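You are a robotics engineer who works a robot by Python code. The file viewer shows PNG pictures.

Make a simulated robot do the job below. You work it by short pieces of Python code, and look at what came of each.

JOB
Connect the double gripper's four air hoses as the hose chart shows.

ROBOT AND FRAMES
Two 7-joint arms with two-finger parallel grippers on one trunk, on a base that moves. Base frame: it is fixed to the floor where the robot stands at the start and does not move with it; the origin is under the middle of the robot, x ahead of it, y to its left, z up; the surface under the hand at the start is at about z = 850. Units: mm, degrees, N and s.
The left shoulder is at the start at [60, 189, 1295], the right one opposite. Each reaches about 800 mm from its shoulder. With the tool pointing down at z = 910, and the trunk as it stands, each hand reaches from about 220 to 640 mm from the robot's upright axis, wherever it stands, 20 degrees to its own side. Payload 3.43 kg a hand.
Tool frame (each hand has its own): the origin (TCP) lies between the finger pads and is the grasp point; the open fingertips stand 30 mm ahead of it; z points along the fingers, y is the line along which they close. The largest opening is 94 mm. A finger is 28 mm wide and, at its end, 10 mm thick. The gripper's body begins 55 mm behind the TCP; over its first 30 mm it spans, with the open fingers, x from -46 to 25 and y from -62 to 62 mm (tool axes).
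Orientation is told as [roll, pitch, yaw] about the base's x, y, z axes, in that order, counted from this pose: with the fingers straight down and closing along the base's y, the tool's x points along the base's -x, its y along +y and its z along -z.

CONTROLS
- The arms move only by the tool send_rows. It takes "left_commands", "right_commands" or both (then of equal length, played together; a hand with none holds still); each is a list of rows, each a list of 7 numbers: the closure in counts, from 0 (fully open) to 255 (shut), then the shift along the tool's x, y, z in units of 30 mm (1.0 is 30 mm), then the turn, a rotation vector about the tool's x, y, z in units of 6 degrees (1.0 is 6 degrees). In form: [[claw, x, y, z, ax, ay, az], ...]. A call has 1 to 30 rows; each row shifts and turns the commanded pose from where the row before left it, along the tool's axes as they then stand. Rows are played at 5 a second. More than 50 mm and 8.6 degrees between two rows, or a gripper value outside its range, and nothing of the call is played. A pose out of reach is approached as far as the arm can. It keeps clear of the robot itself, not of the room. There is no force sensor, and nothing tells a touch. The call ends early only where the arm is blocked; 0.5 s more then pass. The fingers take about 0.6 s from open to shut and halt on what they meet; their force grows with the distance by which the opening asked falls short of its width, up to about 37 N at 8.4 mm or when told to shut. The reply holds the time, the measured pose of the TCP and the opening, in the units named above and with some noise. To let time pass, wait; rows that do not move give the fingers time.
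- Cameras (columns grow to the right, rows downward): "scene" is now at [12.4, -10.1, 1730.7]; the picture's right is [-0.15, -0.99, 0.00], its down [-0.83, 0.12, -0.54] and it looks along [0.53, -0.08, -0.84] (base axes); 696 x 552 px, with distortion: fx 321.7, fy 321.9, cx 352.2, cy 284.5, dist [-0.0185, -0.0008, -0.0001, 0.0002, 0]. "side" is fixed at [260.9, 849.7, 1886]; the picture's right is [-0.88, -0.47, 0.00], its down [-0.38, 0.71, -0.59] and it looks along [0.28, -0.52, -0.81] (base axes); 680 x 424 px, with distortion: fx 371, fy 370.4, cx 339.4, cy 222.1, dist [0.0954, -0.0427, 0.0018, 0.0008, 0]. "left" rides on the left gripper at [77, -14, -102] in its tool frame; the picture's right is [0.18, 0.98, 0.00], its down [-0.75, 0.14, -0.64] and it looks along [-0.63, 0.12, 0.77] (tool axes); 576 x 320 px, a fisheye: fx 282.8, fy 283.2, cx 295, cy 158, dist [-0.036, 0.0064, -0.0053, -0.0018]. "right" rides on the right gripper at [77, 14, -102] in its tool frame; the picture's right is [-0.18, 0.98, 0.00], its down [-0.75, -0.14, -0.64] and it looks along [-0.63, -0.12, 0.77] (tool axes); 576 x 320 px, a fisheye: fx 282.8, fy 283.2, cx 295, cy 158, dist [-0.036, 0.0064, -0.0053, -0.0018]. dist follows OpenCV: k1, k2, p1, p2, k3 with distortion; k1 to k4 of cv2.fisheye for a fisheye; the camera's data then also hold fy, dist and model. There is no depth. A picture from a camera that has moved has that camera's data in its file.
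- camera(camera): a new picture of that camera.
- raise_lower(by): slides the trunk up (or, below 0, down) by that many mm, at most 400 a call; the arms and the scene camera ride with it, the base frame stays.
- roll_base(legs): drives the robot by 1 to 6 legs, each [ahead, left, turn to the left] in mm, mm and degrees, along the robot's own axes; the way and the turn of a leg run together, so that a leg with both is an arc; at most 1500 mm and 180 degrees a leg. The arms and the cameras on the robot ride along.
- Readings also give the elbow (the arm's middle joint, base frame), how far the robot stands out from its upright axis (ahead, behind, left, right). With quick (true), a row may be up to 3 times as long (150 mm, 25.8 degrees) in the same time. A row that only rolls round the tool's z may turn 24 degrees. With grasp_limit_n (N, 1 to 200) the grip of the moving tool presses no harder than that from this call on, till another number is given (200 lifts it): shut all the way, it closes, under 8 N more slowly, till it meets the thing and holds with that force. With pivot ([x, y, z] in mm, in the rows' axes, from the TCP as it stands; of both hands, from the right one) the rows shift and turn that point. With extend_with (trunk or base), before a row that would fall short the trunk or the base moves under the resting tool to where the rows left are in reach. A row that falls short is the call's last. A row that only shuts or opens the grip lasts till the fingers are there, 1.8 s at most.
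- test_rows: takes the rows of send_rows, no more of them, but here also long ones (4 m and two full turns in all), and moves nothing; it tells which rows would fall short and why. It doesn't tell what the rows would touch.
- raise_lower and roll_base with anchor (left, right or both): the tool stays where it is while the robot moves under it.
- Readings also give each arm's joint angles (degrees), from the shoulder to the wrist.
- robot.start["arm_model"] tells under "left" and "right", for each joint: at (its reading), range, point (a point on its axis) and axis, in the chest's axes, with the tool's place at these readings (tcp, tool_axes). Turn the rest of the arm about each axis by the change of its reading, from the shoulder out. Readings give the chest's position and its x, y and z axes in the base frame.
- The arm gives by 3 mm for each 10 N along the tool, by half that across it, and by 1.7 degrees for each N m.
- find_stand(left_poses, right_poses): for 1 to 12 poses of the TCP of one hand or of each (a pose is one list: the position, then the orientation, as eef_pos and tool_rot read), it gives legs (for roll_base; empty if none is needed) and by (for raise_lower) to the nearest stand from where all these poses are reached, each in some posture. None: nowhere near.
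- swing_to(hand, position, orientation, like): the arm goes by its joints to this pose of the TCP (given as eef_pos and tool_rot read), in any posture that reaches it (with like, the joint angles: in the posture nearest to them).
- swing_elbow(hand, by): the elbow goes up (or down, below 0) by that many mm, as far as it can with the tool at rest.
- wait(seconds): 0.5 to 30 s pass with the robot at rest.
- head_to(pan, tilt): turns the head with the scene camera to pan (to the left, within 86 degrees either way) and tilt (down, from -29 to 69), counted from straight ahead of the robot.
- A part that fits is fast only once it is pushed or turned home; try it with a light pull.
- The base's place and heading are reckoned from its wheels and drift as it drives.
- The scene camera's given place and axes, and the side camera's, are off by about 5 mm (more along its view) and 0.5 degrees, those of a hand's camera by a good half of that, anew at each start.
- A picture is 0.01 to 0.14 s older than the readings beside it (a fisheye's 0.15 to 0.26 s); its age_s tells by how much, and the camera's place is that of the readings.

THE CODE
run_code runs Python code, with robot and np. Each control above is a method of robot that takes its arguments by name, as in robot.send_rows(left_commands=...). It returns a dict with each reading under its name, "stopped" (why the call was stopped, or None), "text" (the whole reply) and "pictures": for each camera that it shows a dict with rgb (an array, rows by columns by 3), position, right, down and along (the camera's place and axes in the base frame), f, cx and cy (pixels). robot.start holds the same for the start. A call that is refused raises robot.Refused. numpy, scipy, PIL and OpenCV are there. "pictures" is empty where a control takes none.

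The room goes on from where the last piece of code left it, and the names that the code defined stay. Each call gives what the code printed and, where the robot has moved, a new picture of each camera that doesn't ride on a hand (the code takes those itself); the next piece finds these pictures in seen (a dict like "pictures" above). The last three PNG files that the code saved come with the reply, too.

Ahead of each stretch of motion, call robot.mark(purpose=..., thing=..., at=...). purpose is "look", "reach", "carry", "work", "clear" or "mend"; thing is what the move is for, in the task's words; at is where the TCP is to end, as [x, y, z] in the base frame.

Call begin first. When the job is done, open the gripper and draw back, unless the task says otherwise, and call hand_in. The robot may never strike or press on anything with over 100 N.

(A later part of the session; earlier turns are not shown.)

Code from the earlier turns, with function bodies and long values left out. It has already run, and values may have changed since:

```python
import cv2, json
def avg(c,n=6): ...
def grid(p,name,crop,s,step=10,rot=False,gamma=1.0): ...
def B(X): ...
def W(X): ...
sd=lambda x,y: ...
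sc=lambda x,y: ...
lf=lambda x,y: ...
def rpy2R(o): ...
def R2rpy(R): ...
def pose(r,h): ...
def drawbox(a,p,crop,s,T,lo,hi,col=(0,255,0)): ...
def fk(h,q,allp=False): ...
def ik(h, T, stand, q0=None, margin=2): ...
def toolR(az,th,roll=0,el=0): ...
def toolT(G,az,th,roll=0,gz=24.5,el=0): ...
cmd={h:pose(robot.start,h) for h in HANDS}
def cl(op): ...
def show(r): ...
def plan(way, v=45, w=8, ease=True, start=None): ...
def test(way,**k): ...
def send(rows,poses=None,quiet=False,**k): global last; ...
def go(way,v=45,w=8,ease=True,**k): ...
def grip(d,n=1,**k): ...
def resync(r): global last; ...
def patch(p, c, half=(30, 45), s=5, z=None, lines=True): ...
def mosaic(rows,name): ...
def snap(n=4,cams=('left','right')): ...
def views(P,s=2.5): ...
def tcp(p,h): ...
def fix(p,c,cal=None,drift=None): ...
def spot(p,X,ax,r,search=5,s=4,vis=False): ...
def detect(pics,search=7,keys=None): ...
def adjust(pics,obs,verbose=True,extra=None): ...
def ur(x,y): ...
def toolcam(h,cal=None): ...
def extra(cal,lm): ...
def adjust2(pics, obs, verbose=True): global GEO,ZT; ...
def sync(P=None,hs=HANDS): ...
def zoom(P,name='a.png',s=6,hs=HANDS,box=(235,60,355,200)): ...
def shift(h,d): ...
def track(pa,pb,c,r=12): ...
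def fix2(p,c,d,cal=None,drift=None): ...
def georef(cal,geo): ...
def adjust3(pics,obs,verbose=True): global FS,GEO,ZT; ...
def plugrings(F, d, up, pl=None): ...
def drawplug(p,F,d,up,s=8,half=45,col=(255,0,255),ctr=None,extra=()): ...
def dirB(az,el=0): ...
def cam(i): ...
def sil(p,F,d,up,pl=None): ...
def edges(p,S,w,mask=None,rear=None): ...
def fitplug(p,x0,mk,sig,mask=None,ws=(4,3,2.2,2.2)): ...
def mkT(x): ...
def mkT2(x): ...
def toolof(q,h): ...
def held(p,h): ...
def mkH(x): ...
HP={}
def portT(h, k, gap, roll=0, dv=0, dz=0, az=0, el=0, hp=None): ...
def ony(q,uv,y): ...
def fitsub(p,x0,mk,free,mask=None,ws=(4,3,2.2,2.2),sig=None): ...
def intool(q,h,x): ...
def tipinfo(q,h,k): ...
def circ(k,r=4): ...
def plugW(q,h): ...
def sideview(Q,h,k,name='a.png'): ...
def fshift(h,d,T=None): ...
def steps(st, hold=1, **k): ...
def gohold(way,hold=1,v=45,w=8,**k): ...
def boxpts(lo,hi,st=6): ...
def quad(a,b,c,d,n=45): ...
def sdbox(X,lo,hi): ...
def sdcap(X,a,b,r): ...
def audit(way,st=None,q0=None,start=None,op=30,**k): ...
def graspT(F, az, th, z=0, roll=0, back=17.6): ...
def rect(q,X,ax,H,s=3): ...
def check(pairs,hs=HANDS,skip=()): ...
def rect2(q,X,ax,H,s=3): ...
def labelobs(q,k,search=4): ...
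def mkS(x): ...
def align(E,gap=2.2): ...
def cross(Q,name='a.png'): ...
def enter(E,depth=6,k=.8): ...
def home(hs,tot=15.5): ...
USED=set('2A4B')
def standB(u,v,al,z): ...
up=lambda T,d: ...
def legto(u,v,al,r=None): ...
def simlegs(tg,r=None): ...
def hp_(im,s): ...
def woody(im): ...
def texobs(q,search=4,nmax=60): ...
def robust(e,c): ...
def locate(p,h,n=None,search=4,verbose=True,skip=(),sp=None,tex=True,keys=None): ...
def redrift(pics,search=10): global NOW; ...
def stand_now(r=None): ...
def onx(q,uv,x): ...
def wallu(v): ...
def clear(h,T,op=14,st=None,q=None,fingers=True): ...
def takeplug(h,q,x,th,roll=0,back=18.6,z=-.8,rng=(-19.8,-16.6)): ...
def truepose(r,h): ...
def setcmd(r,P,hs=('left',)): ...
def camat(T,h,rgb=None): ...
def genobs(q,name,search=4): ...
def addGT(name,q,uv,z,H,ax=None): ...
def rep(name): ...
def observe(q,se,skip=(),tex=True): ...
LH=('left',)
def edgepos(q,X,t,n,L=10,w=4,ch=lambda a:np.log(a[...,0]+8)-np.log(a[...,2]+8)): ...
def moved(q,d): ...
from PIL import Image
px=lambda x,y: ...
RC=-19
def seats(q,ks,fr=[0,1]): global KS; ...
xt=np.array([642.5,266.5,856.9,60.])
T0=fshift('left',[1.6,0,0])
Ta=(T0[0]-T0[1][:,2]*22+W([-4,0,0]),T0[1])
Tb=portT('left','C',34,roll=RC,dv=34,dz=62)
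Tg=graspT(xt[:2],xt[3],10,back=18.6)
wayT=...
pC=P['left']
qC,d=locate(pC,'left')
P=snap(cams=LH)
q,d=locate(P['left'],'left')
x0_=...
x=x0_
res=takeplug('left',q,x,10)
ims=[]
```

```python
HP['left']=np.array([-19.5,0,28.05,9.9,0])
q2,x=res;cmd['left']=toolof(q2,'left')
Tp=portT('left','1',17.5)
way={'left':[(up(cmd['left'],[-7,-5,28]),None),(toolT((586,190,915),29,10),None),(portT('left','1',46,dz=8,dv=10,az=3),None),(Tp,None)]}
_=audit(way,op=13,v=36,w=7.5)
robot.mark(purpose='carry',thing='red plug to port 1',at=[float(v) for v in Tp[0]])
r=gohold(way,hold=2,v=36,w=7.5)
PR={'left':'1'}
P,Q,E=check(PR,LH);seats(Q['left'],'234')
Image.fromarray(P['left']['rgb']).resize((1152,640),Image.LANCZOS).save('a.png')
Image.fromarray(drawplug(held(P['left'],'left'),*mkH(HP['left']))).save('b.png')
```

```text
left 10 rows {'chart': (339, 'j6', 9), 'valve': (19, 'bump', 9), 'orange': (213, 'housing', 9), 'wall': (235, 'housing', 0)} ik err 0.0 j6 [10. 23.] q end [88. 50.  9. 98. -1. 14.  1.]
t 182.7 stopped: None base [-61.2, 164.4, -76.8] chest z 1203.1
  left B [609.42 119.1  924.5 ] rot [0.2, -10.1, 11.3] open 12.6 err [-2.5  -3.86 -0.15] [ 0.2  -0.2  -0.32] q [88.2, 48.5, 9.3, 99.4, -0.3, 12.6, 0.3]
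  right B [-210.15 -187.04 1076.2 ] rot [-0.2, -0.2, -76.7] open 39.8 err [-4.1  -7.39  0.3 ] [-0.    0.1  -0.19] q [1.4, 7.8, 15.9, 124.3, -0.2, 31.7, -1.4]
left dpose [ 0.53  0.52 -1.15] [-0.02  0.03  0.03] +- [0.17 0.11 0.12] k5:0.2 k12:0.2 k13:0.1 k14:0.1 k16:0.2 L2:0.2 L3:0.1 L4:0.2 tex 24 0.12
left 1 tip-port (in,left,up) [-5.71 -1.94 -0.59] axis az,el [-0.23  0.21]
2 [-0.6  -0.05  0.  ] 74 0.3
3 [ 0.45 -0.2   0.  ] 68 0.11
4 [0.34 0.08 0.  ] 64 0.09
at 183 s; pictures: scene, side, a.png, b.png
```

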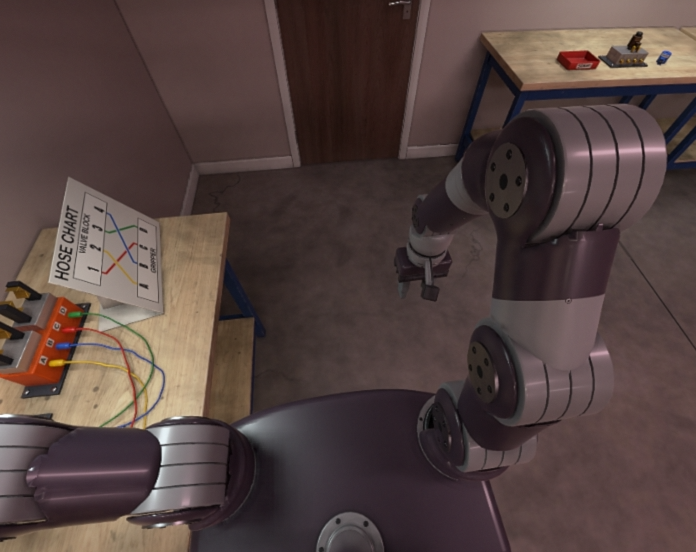

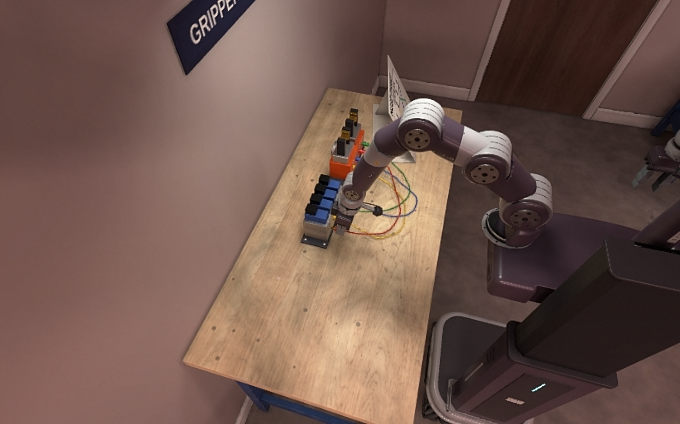

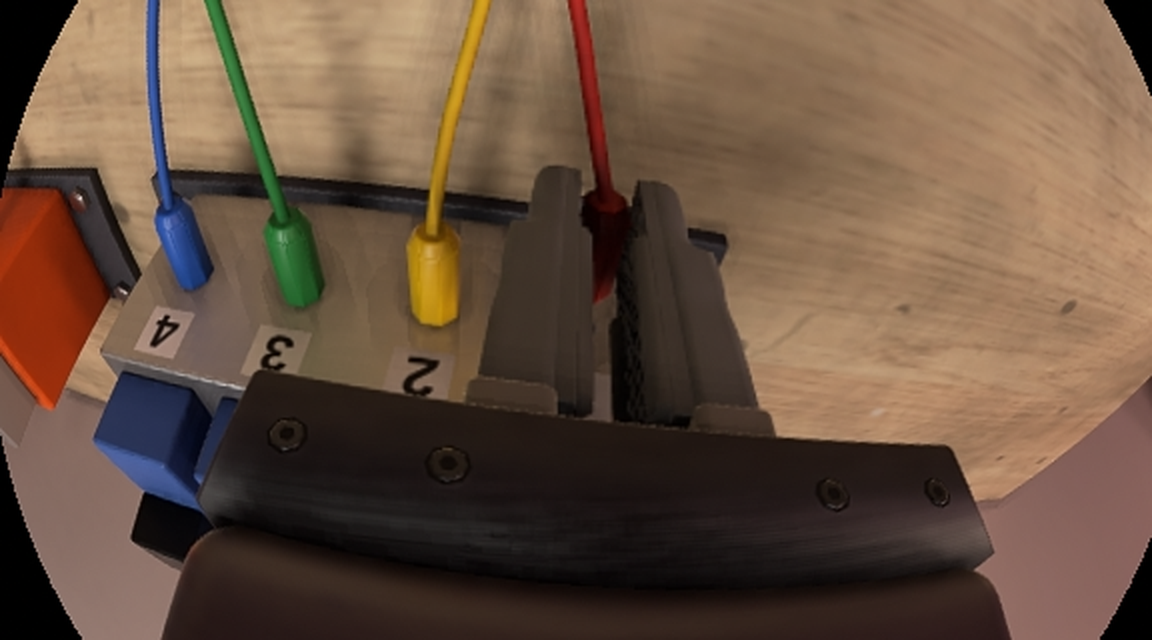

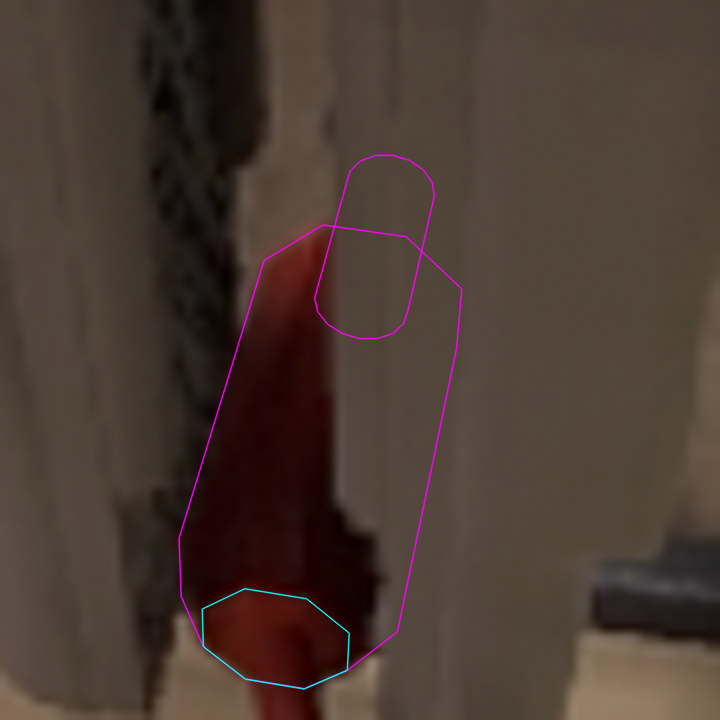

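```python
q1a=Q['left']
robot.mark(purpose='work',thing='red plug into port 1',at=[float(v) for v in portT('left','1',0)[0]])
r=align(E)
P,Q,E=check(PR,LH);seats(Q['left'],'234')
if max(abs(E['left'][1]),abs(E['left'][2]))<1.3:
    r=enter(E);P,Q,E=check(PR,LH);seats(Q['left'],'234')
Image.fromarray(P['left']['rgb']).resize((1152,640),Image.LANCZOS).save('a.png')
ims=[]
for k in '234':
    KS=k;ims.append(cv2.resize(drawplug(Q['left'],*mkS([0,0,0,0,0])),(560,560)))
mosaic([ims],'b.png')
```

```text
t 183.5 stopped: None base [-61.2, 164.4, -76.8] chest z 1203.1
  left B [613.87 123.13 925.8 ] rot [0.2, -10.0, 11.3] open 12.6 err [-1.55 -1.81  0.56] [ 0.2  -0.1  -0.32] q [88.7, 49.0, 9.0, 98.6, 0.0, 13.3, -0.3]
  right B [-209.74 -187.02 1076.3 ] rot [-0.2, -0.2, -76.7] open 39.8 err [-3.69 -7.37  0.4 ] [-0.    0.1  -0.19] q [1.4, 7.8, 15.9, 124.3, -0.2, 31.7, -1.4]
left dpose [ 1.18 -0.17 -0.38] [-0.06 -0.02  0.14] +- [0.17 0.14 0.12] k5:0.1 k12:0.2 k13:0.1 k14:0.0 k16:0.3 L2:0.2 L3:0.1 L4:0.1 tex 25 0.16
left 1 tip-port (in,left,up) [-2.56  1.18 -0.08] axis az,el [-0.2   0.13]
2 [-0.65 -0.01  0.  ] 74 0.25
3 [ 0.55 -0.19  0.  ] 70 0.11
4 [0.36 0.06 0.  ] 64 0.1
t 184.8 stopped: None base [-61.3, 164.4, -76.8] chest z 1203.7
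  left B [619.95 120.32 925.4 ] rot [0.2, -9.7, 11.5] open 12.6 err [-4.04 -3.78  0.1 ] [ 0.2   0.2  -0.12] q [88.4, 50.1, 8.4, 96.8, -0.3, 15.0, 0.3]
  right B [-210.21 -186.82 1076.3 ] rot [-0.2, -0.2, -76.7] open 39.8 err [-4.16 -7.17  0.4 ] [-0.    0.1  -0.19] q [1.3, 7.8, 15.9, 124.3, -0.3, 31.7, -1.3]
left dpose [ 0.02 -0.03 -0.54] [-0.01  0.    0.02] +- [0.17 0.13 0.12] k5:0.2 k12:0.0 k13:0.2 k14:0.1 k16:0.3 L2:0.2 L3:0.1 L4:0.1 tex 23 0.11
left 1 tip-port (in,left,up) [ 3.06 -0.13  0.01] axis az,el [-0.05 -0.04]
2 [-0.66 -0.07  0.  ] 76 0.25
3 [ 0.5  -0.24  0.  ] 71 0.12
4 [0.28 0.1  0.  ] 63 0.09
at 185 s; pictures: scene, side, a.png, b.png
```

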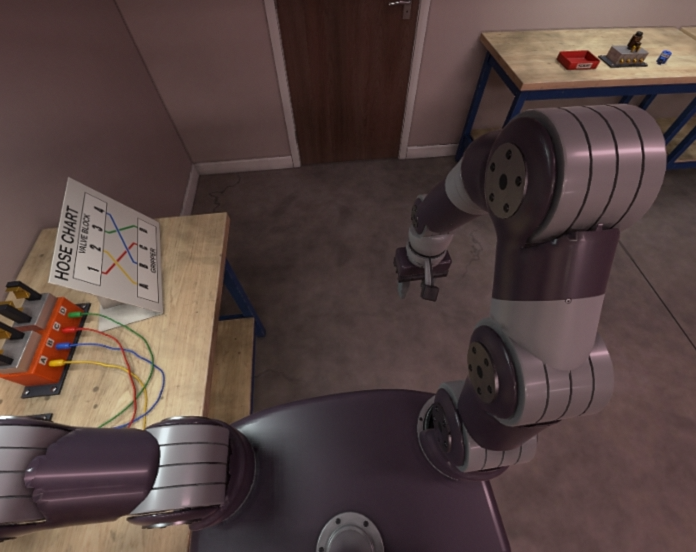

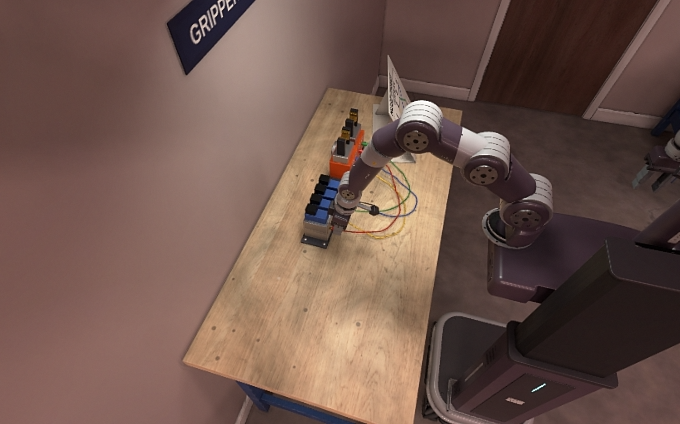

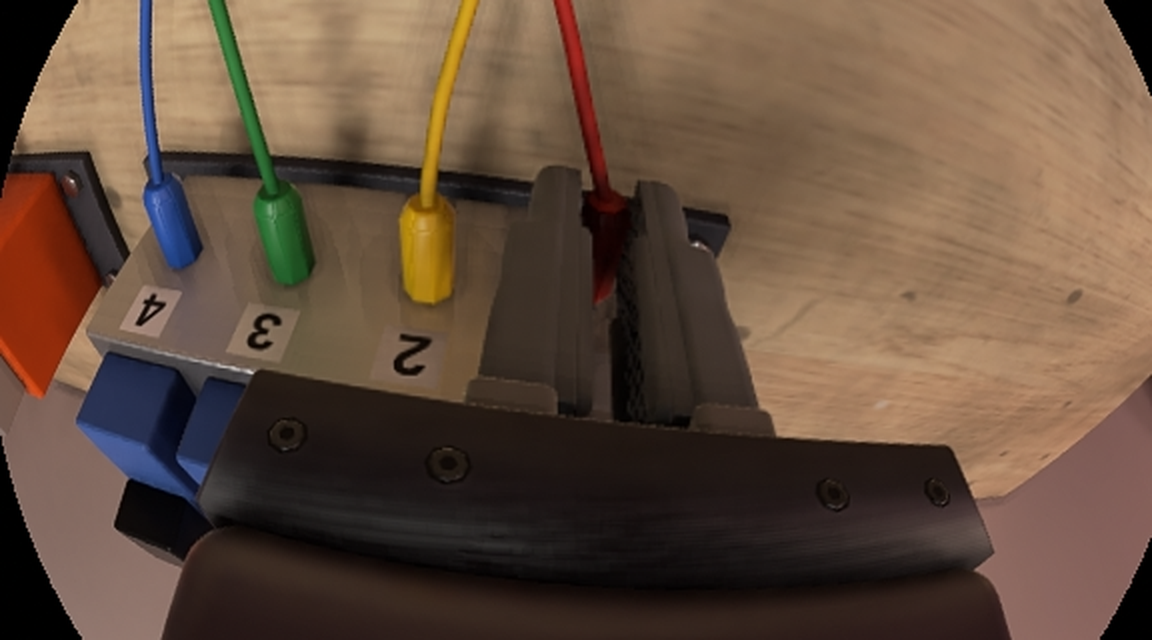

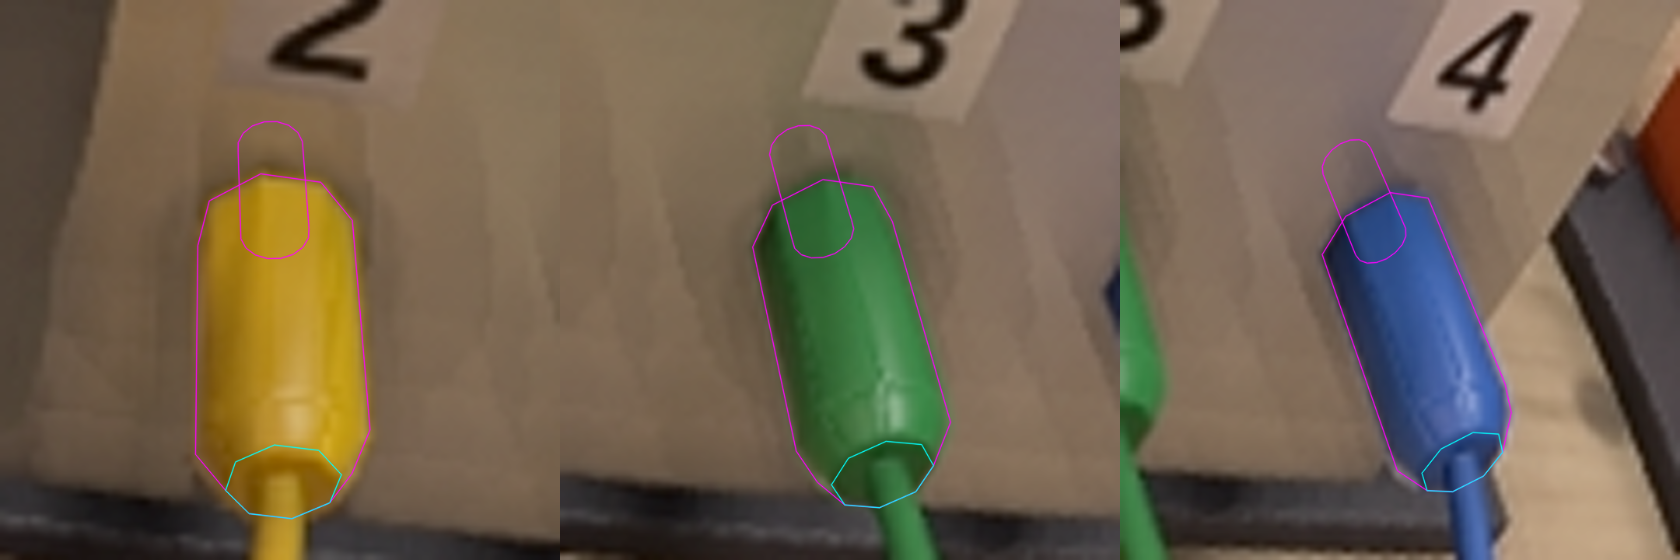

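```python
r=home(LH,16)
P,Q,E=check(PR,LH);seats(Q['left'],'234')
print(B(cmd['left'][0])-B(toolof(Q['left'],'left')[0]))
Image.fromarray(P['left']['rgb']).resize((1152,640),Image.LANCZOS).save('a.png')
Image.fromarray(drawplug(held(P['left'],'left'),*mkH(HP['left']))).save('b.png')
```

```text
t 186.5 stopped: None base [-61.3, 164.3, -76.8] chest z 1202.4
  left B [629.04 122.02 925.8 ] rot [0.0, -8.9, 11.3] open 12.6 err [-10.95  -2.26  -0.6 ] [-0.01  1.   -0.35] q [88.6, 52.2, 7.2, 93.3, 0.1, 18.6, -0.5]
  right B [-210.44 -187.49 1075.5 ] rot [-0.1, -0.2, -76.7] open 39.8 err [-4.4  -7.84 -0.4 ] [ 0.   -0.   -0.19] q [1.3, 7.8, 15.9, 124.3, -0.3, 31.7, -1.3]
left dpose [ 1.1  -0.25 -0.63] [ 0.03 -0.01  0.06] +- [0.17 0.13 0.12] k5:0.2 k12:0.1 k13:0.1 k14:0.0 k16:0.3 L2:0.4 L3:0.1 L4:0.2 tex 22 0.13
left 1 tip-port (in,left,up) [12.32 -0.02  0.01] axis az,el [-0.26 -1.04]
2 [-0.73  0.03  0.  ] 81 0.25
3 [ 0.58 -0.18  0.  ] 74 0.11
4 [0.25 0.04 0.  ] 69 0.08
[10.2   0.97  1.09]
at 187 s; pictures: scene, side, a.png, b.png
```

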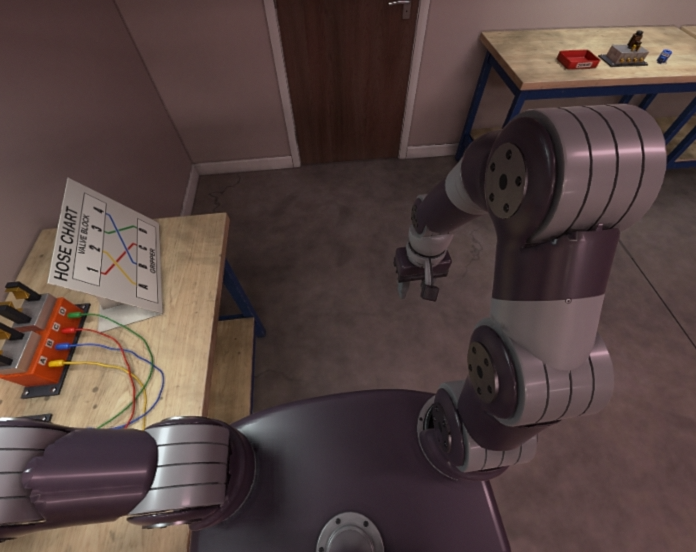

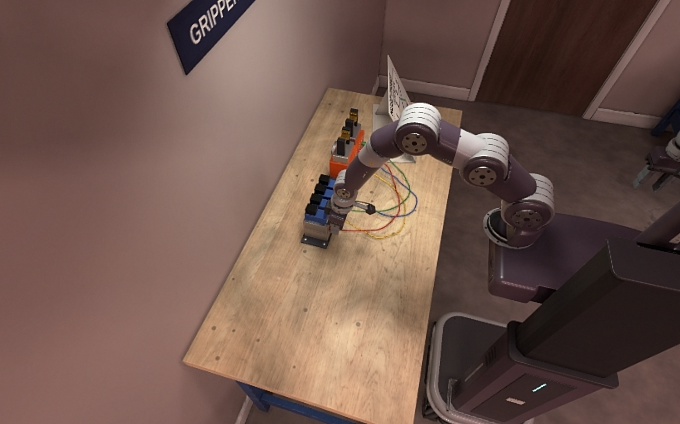

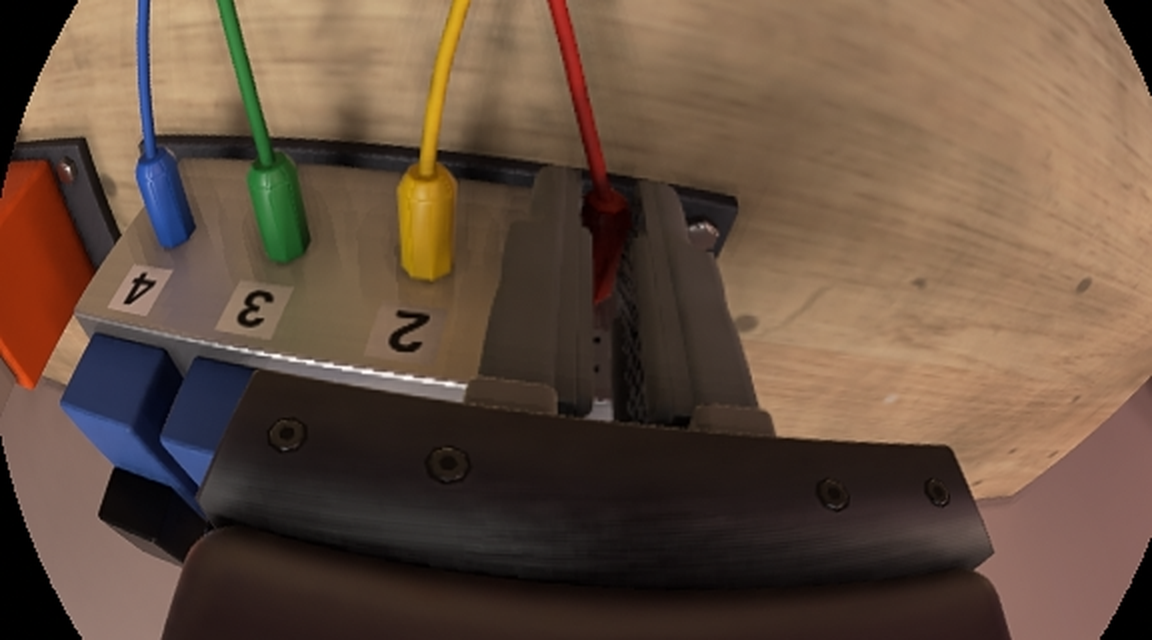

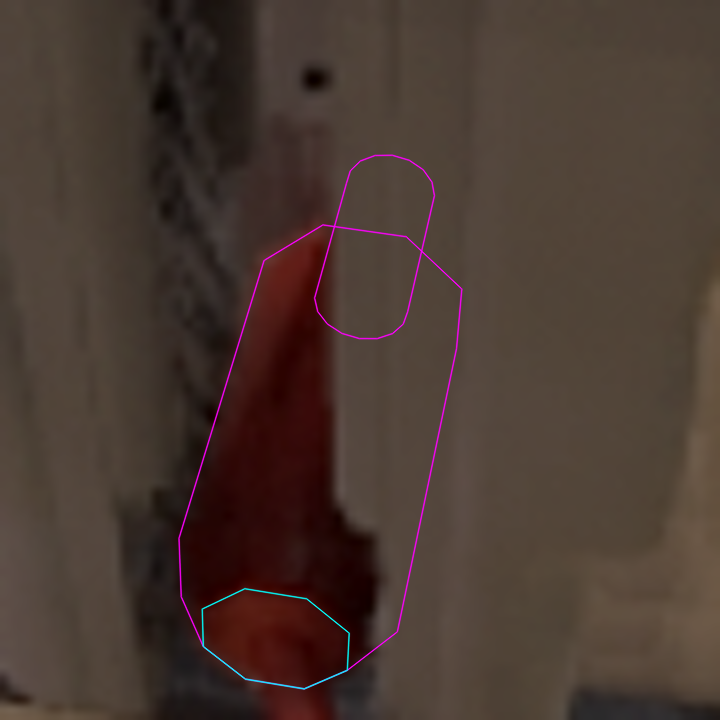

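```python
e0=E['left'][0]
r=steps({'left':[(fshift('left',[1.6,0,0]),None)]},hold=2)
P,Q,E=check(PR,LH);e1=E['left'][0]
lag=B(cmd['left'][0])-B(toolof(Q['left'],'left')[0]);print(lag)
if e1-e0<.45:
    bk=lag[0]+2.4
    robot.mark(purpose='work',thing='light pull on the red plug in port 1',at=[float(v) for v in fshift('left',[-bk,0,0])[0]])
    r=steps({'left':[(fshift('left',[-bk*f,-0.4*f,-.9*f]),None) for f in (.4,.8,1)]},hold=2)
    P,Q,E=check(PR,LH)
    print(E, B(cmd['left'][0])-B(toolof(Q['left'],'left')[0]))
Image.fromarray(P['left']['rgb']).resize((1152,640),Image.LANCZOS).save('a.png')
```

```text
t 187.2 stopped: None base [-61.3, 164.4, -76.8] chest z 1202.4
  left B [629.04 122.02 925.9 ] rot [0.0, -8.7, 11.2] open 12.6 err [-12.55  -2.28  -0.5 ] [-0.01  1.2  -0.45] q [88.6, 52.3, 7.1, 93.1, 0.1, 18.9, -0.4]
  right B [-210.64 -187.45 1075.5 ] rot [0.0, -0.1, -76.8] open 39.8 err [-4.59 -7.8  -0.4 ] [ 0.1  -0.1  -0.29] q [1.3, 7.8, 15.9, 124.3, -0.3, 31.7, -1.3]
left dpose [ 1.13 -0.24 -0.61] [ 0.02 -0.01  0.06] +- [0.17 0.14 0.12] k5:0.2 k12:0.1 k13:0.1 k14:0.1 k16:0.3 L2:0.4 L3:0.1 L4:0.2 tex 23 0.1
left 1 tip-port (in,left,up) [12.33 -0.03 -0.01] axis az,el [-0.25 -1.15]
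[11.74  1.    1.04]
t 188.3 stopped: None base [-61.0, 164.4, -76.8] chest z 1203.1
  left B [626.81 121.53 924.4 ] rot [0.2, -10.2, 11.2] open 12.6 err [-0.65 -2.2  -1.1 ] [ 0.2  -0.3  -0.42] q [88.5, 50.6, 8.2, 95.5, 0.0, 15.4, -0.2]
  right B [-207.17 -186.9  1075.8 ] rot [-0.2, -0.2, -76.8] open 39.8 err [-1.12 -7.25 -0.1 ] [-0.    0.1  -0.29] q [1.5, 7.8, 15.9, 124.3, -0.2, 31.7, -1.5]
left dpose [ 0.31  0.68 -0.12] [-0.03  0.02  0.1 ] +- [0.17 0.13 0.12] k5:0.2 k12:0.3 k13:0.1 k14:0.1 k16:0.3 L2:0.3 L3:0.1 L4:0.1 tex 23 0.13
left 1 tip-port (in,left,up) [12.38 -0.06  0.09] axis az,el [-0.19  0.38]
{'left': array([12.38, -0.06,  0.09])} [-1.79  0.54  1.01]
at 188 s; pictures: scene, side, a.png
```

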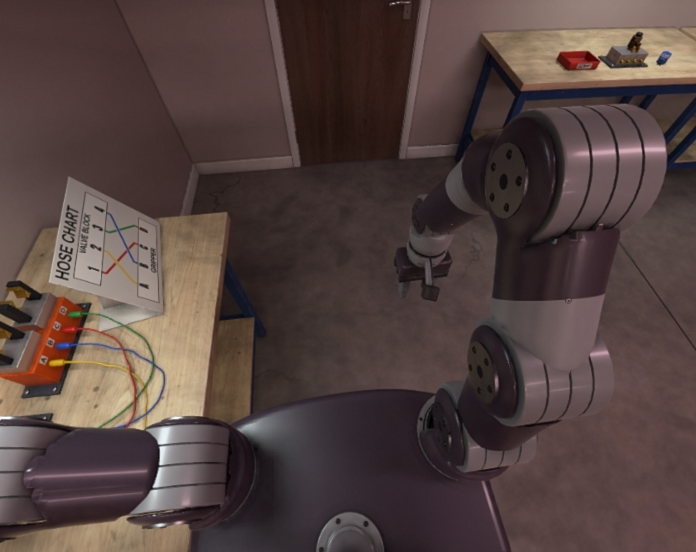

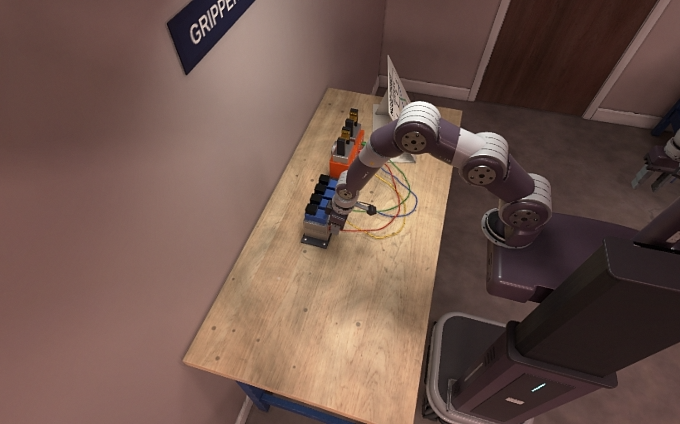

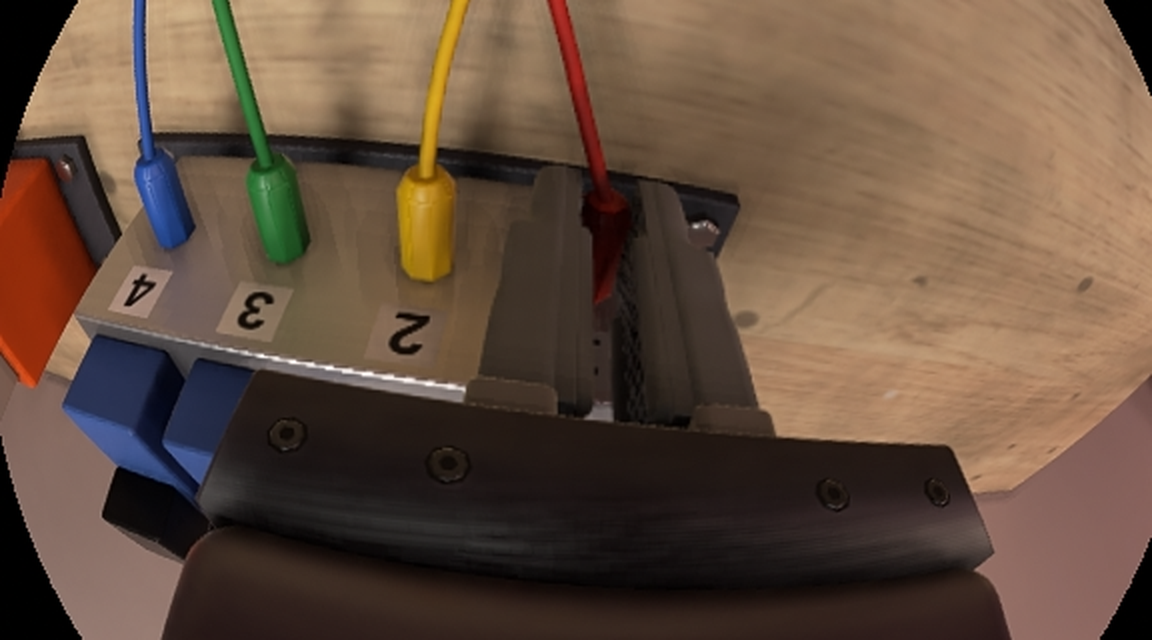

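```python
T0=fshift('left',[1.6,0,-.5])
Ta=(T0[0]-T0[1][:,2]*22+W([-3,0,0]),T0[1])
Tb=portT('left','1',36,dz=62,dv=3)
Te=toolT((545,205,1050),4,14)
_=audit({'left':[(Ta,None),(Tb,40),(Te,80)]},start={'left':T0},op=40)
rows,_p=plan({'left':[(Ta,None),(Tb,40),(Te,80)]});tr=robot.test_rows(left_commands=rows['left']);print(tr['text'])
if 'every row is in reach' in tr['text']:
    robot.mark(purpose='clear',thing='red plug in port 1',at=[float(v) for v in Te[0]])
    r=steps({'left':[(T0,None),(T0,28)]},hold=1,quiet=True)
    r=gohold({'left':[(Ta,None),(Tb,40)]},hold=1,v=32,quiet=True)
    USED.add('1')
    P=snap(cams=LH);p1=P['left'];q1,d=locate(p1,'left');seats(q1,'1234ABCD')
    r=gohold({'left':[(Te,90)]},hold=2,v=40)
    P=snap(cams=LH);s=avg('side',8)
    Image.fromarray(p1['rgb'][::-1,::-1]).resize((1152,640),Image.LANCZOS).save('a.png')
    Image.fromarray(P['left']['rgb'][::-1,::-1]).resize((1152,640),Image.LANCZOS).save('b.png')
    Image.fromarray(s['rgb'][50:260,280:450]).resize((850,1050),Image.BICUBIC).save('c.png')
```

```text
left 6 rows {'chart': (342, 'j6', 0), 'valve': (11, 'f-', 0), 'orange': (210, 'f-', 0), 'wall': (253, 'bump', 0)} ik err 0.0 j6 [17. 20.] q end [101.  20.   6. 119.   6.  20. -15.]
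every row is in reach
left dpose [-0.11 -0.25 -1.1 ] [-0.04 -0.01  0.1 ] +- [0.19 0.15 0.15] k5:0.2 k12:0.0 k13:0.2 k14:0.0 k15:0.1 k16:0.2 L1:0.1 L3:0.2 L4:0.0 LA:0.1 tex 29 0.1
1 [-0.11  0.18  0.  ] 59 0.07
2 [-0.8   0.39  0.  ] 37 0.17
3 [ 0.39 -0.    0.  ] 58 0.08
4 [0.25 0.16 0.  ] 54 0.07
A [-0.49 -0.27  0.  ] 37 0.15
B [ 3.73 -1.14  0.  ] 30 0.17
C [-2.59  4.58  0.  ] 8 0.11
D [ 5.62 -7.1   0.  ] 7 0.26
t 192.2 stopped: None base [-61.2, 164.4, -76.8] chest z 1203.2
  left B [ 538.71  201.31 1073.8 ] rot [0.1, -14.1, 14.8] open 89.5 err [-0.38 -3.28  0.03] [ 0.1  -0.09 -0.18] q [102.1, 19.1, 7.8, 119.3, 7.3, 20.1, -16.9]
  right B [-209.8  -187.31 1076.  ] rot [-0.2, -0.2, -76.8] open 39.8 err [-3.75 -7.66  0.1 ] [-0.    0.1  -0.29] q [1.3, 7.8, 15.9, 124.3, -0.3, 31.7, -1.3]
at 192 s; pictures: scene, side, a.png, b.png, c.png
```

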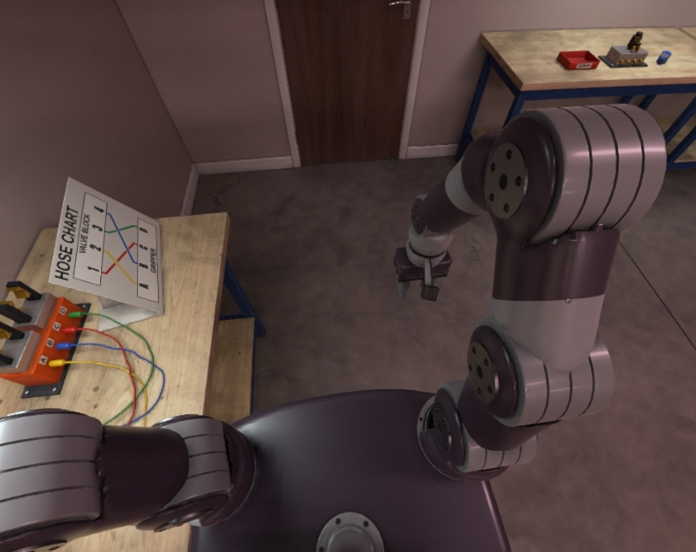

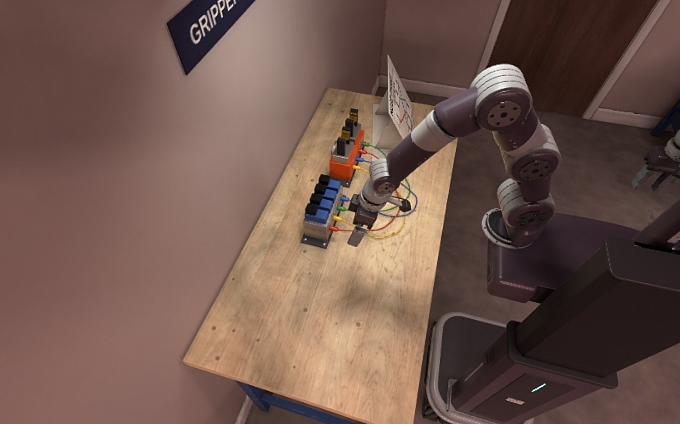

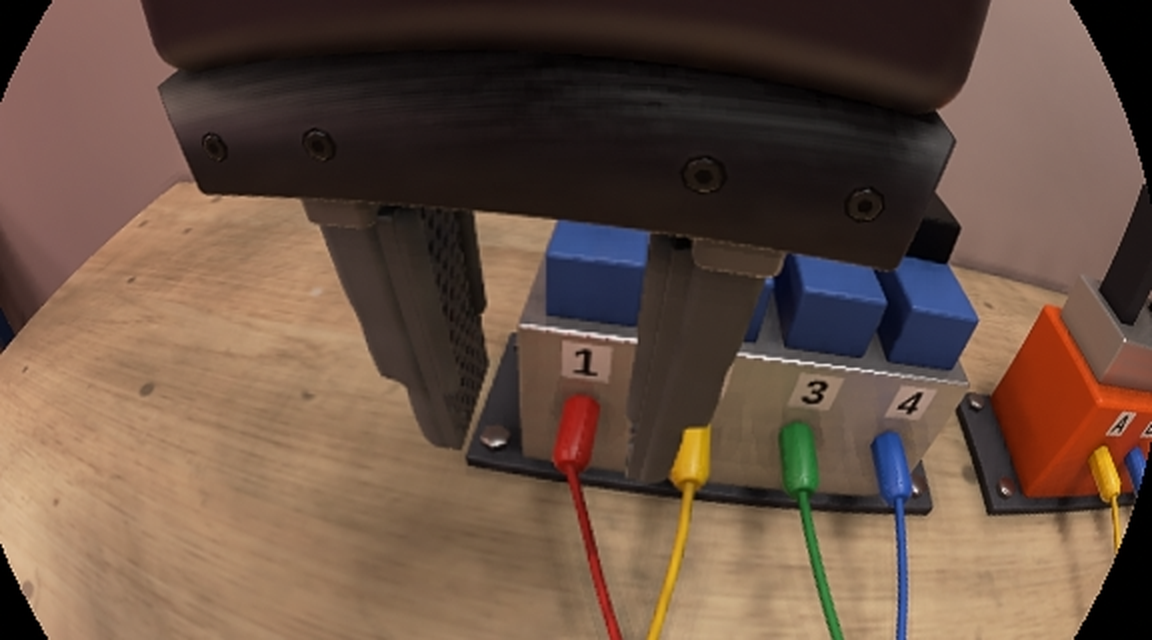

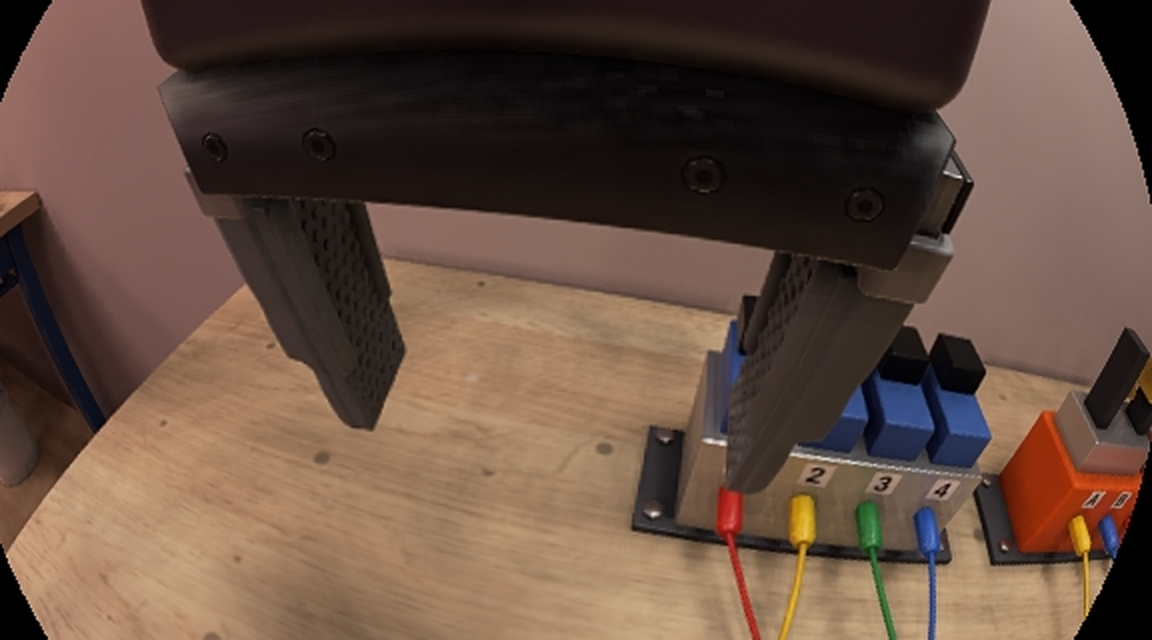

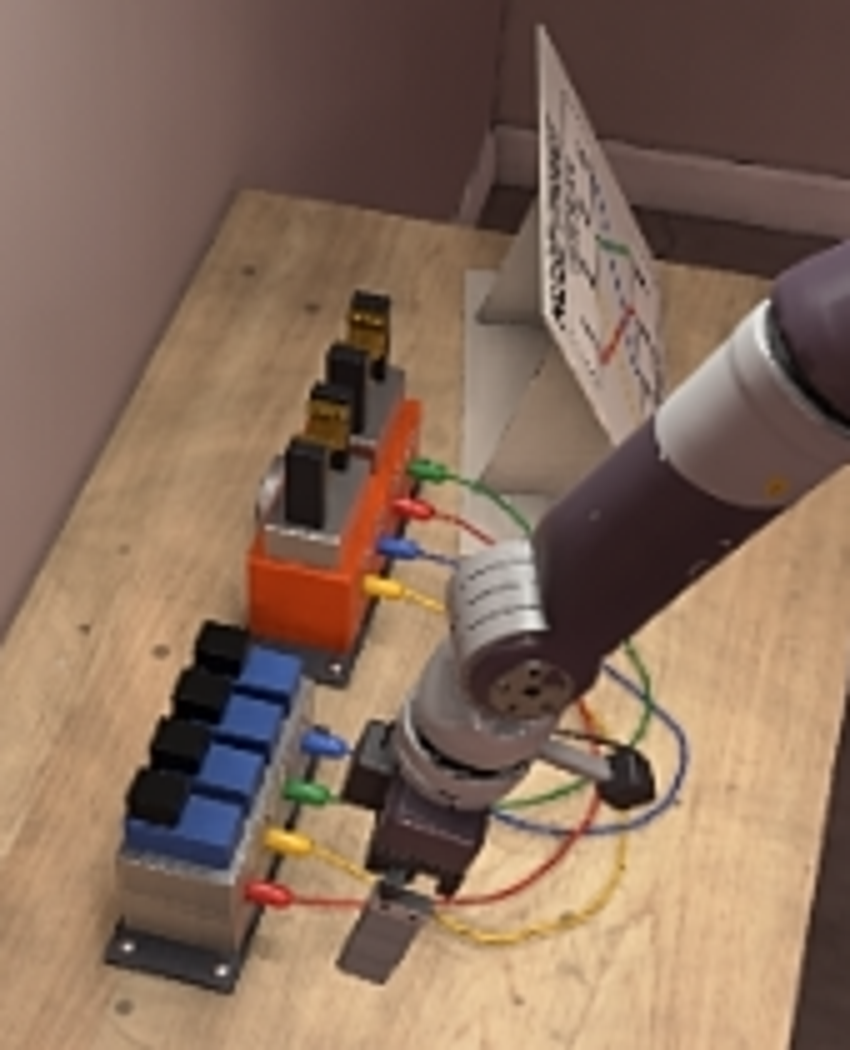

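```python
sc=avg('scene',8)
Image.fromarray(np.rot90(sc['rgb'][165:440,0:200],-1)).resize((1100,800),Image.LANCZOS).save('a.png')
s0=robot.start['pictures']['side']['rgb']
mosaic([[cv2.resize(s0[40:280,260:470],None,fx=3.4,fy=3.4,interpolation=cv2.INTER_CUBIC),cv2.resize(s['rgb'][40:280,260:470],None,fx=3.4,fy=3.4,interpolation=cv2.INTER_CUBIC)]],'b.png')
```

```text
at 192 s; pictures: a.png, b.png
```

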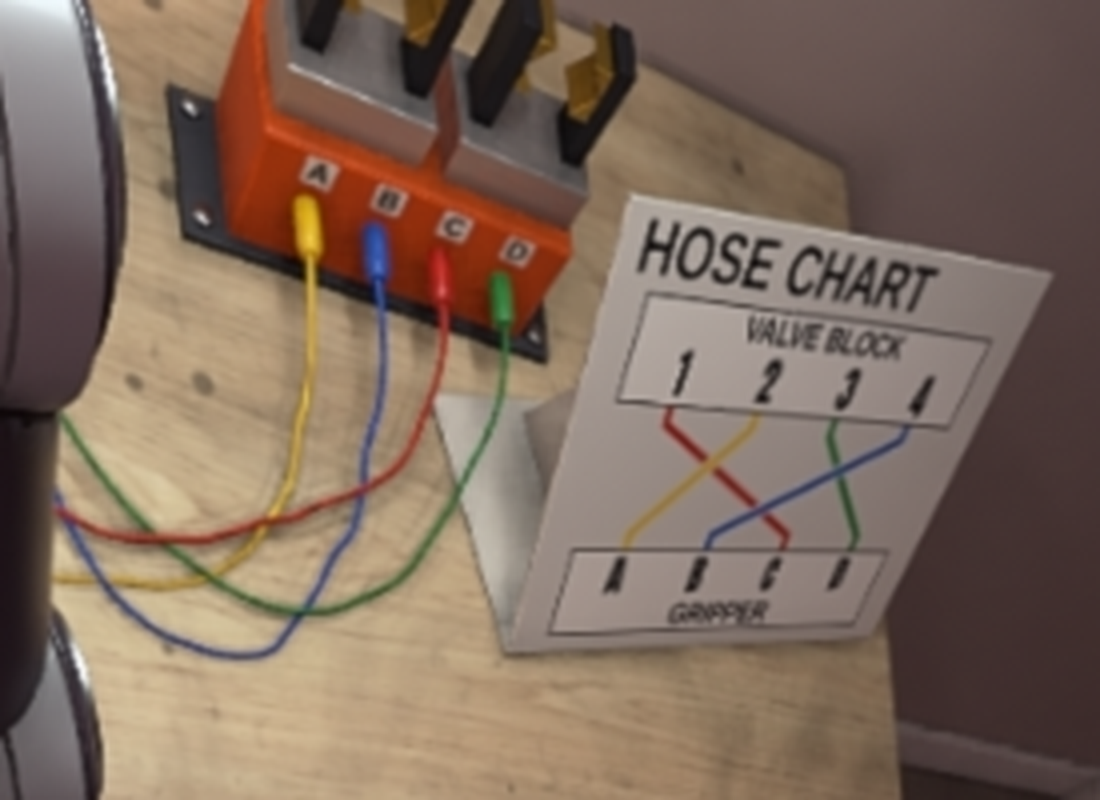

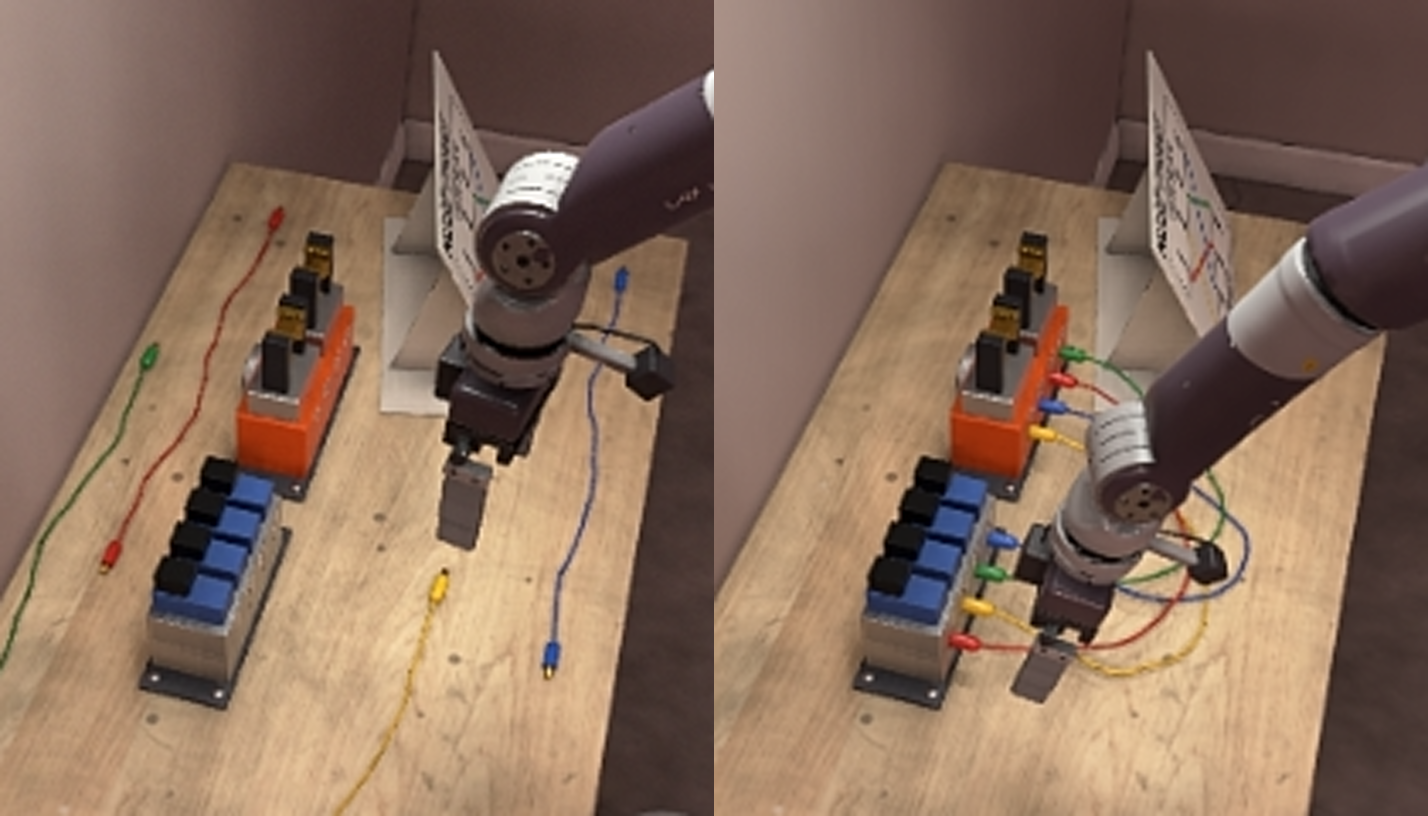

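Request:
hand_in()

```text
Handed in.
```

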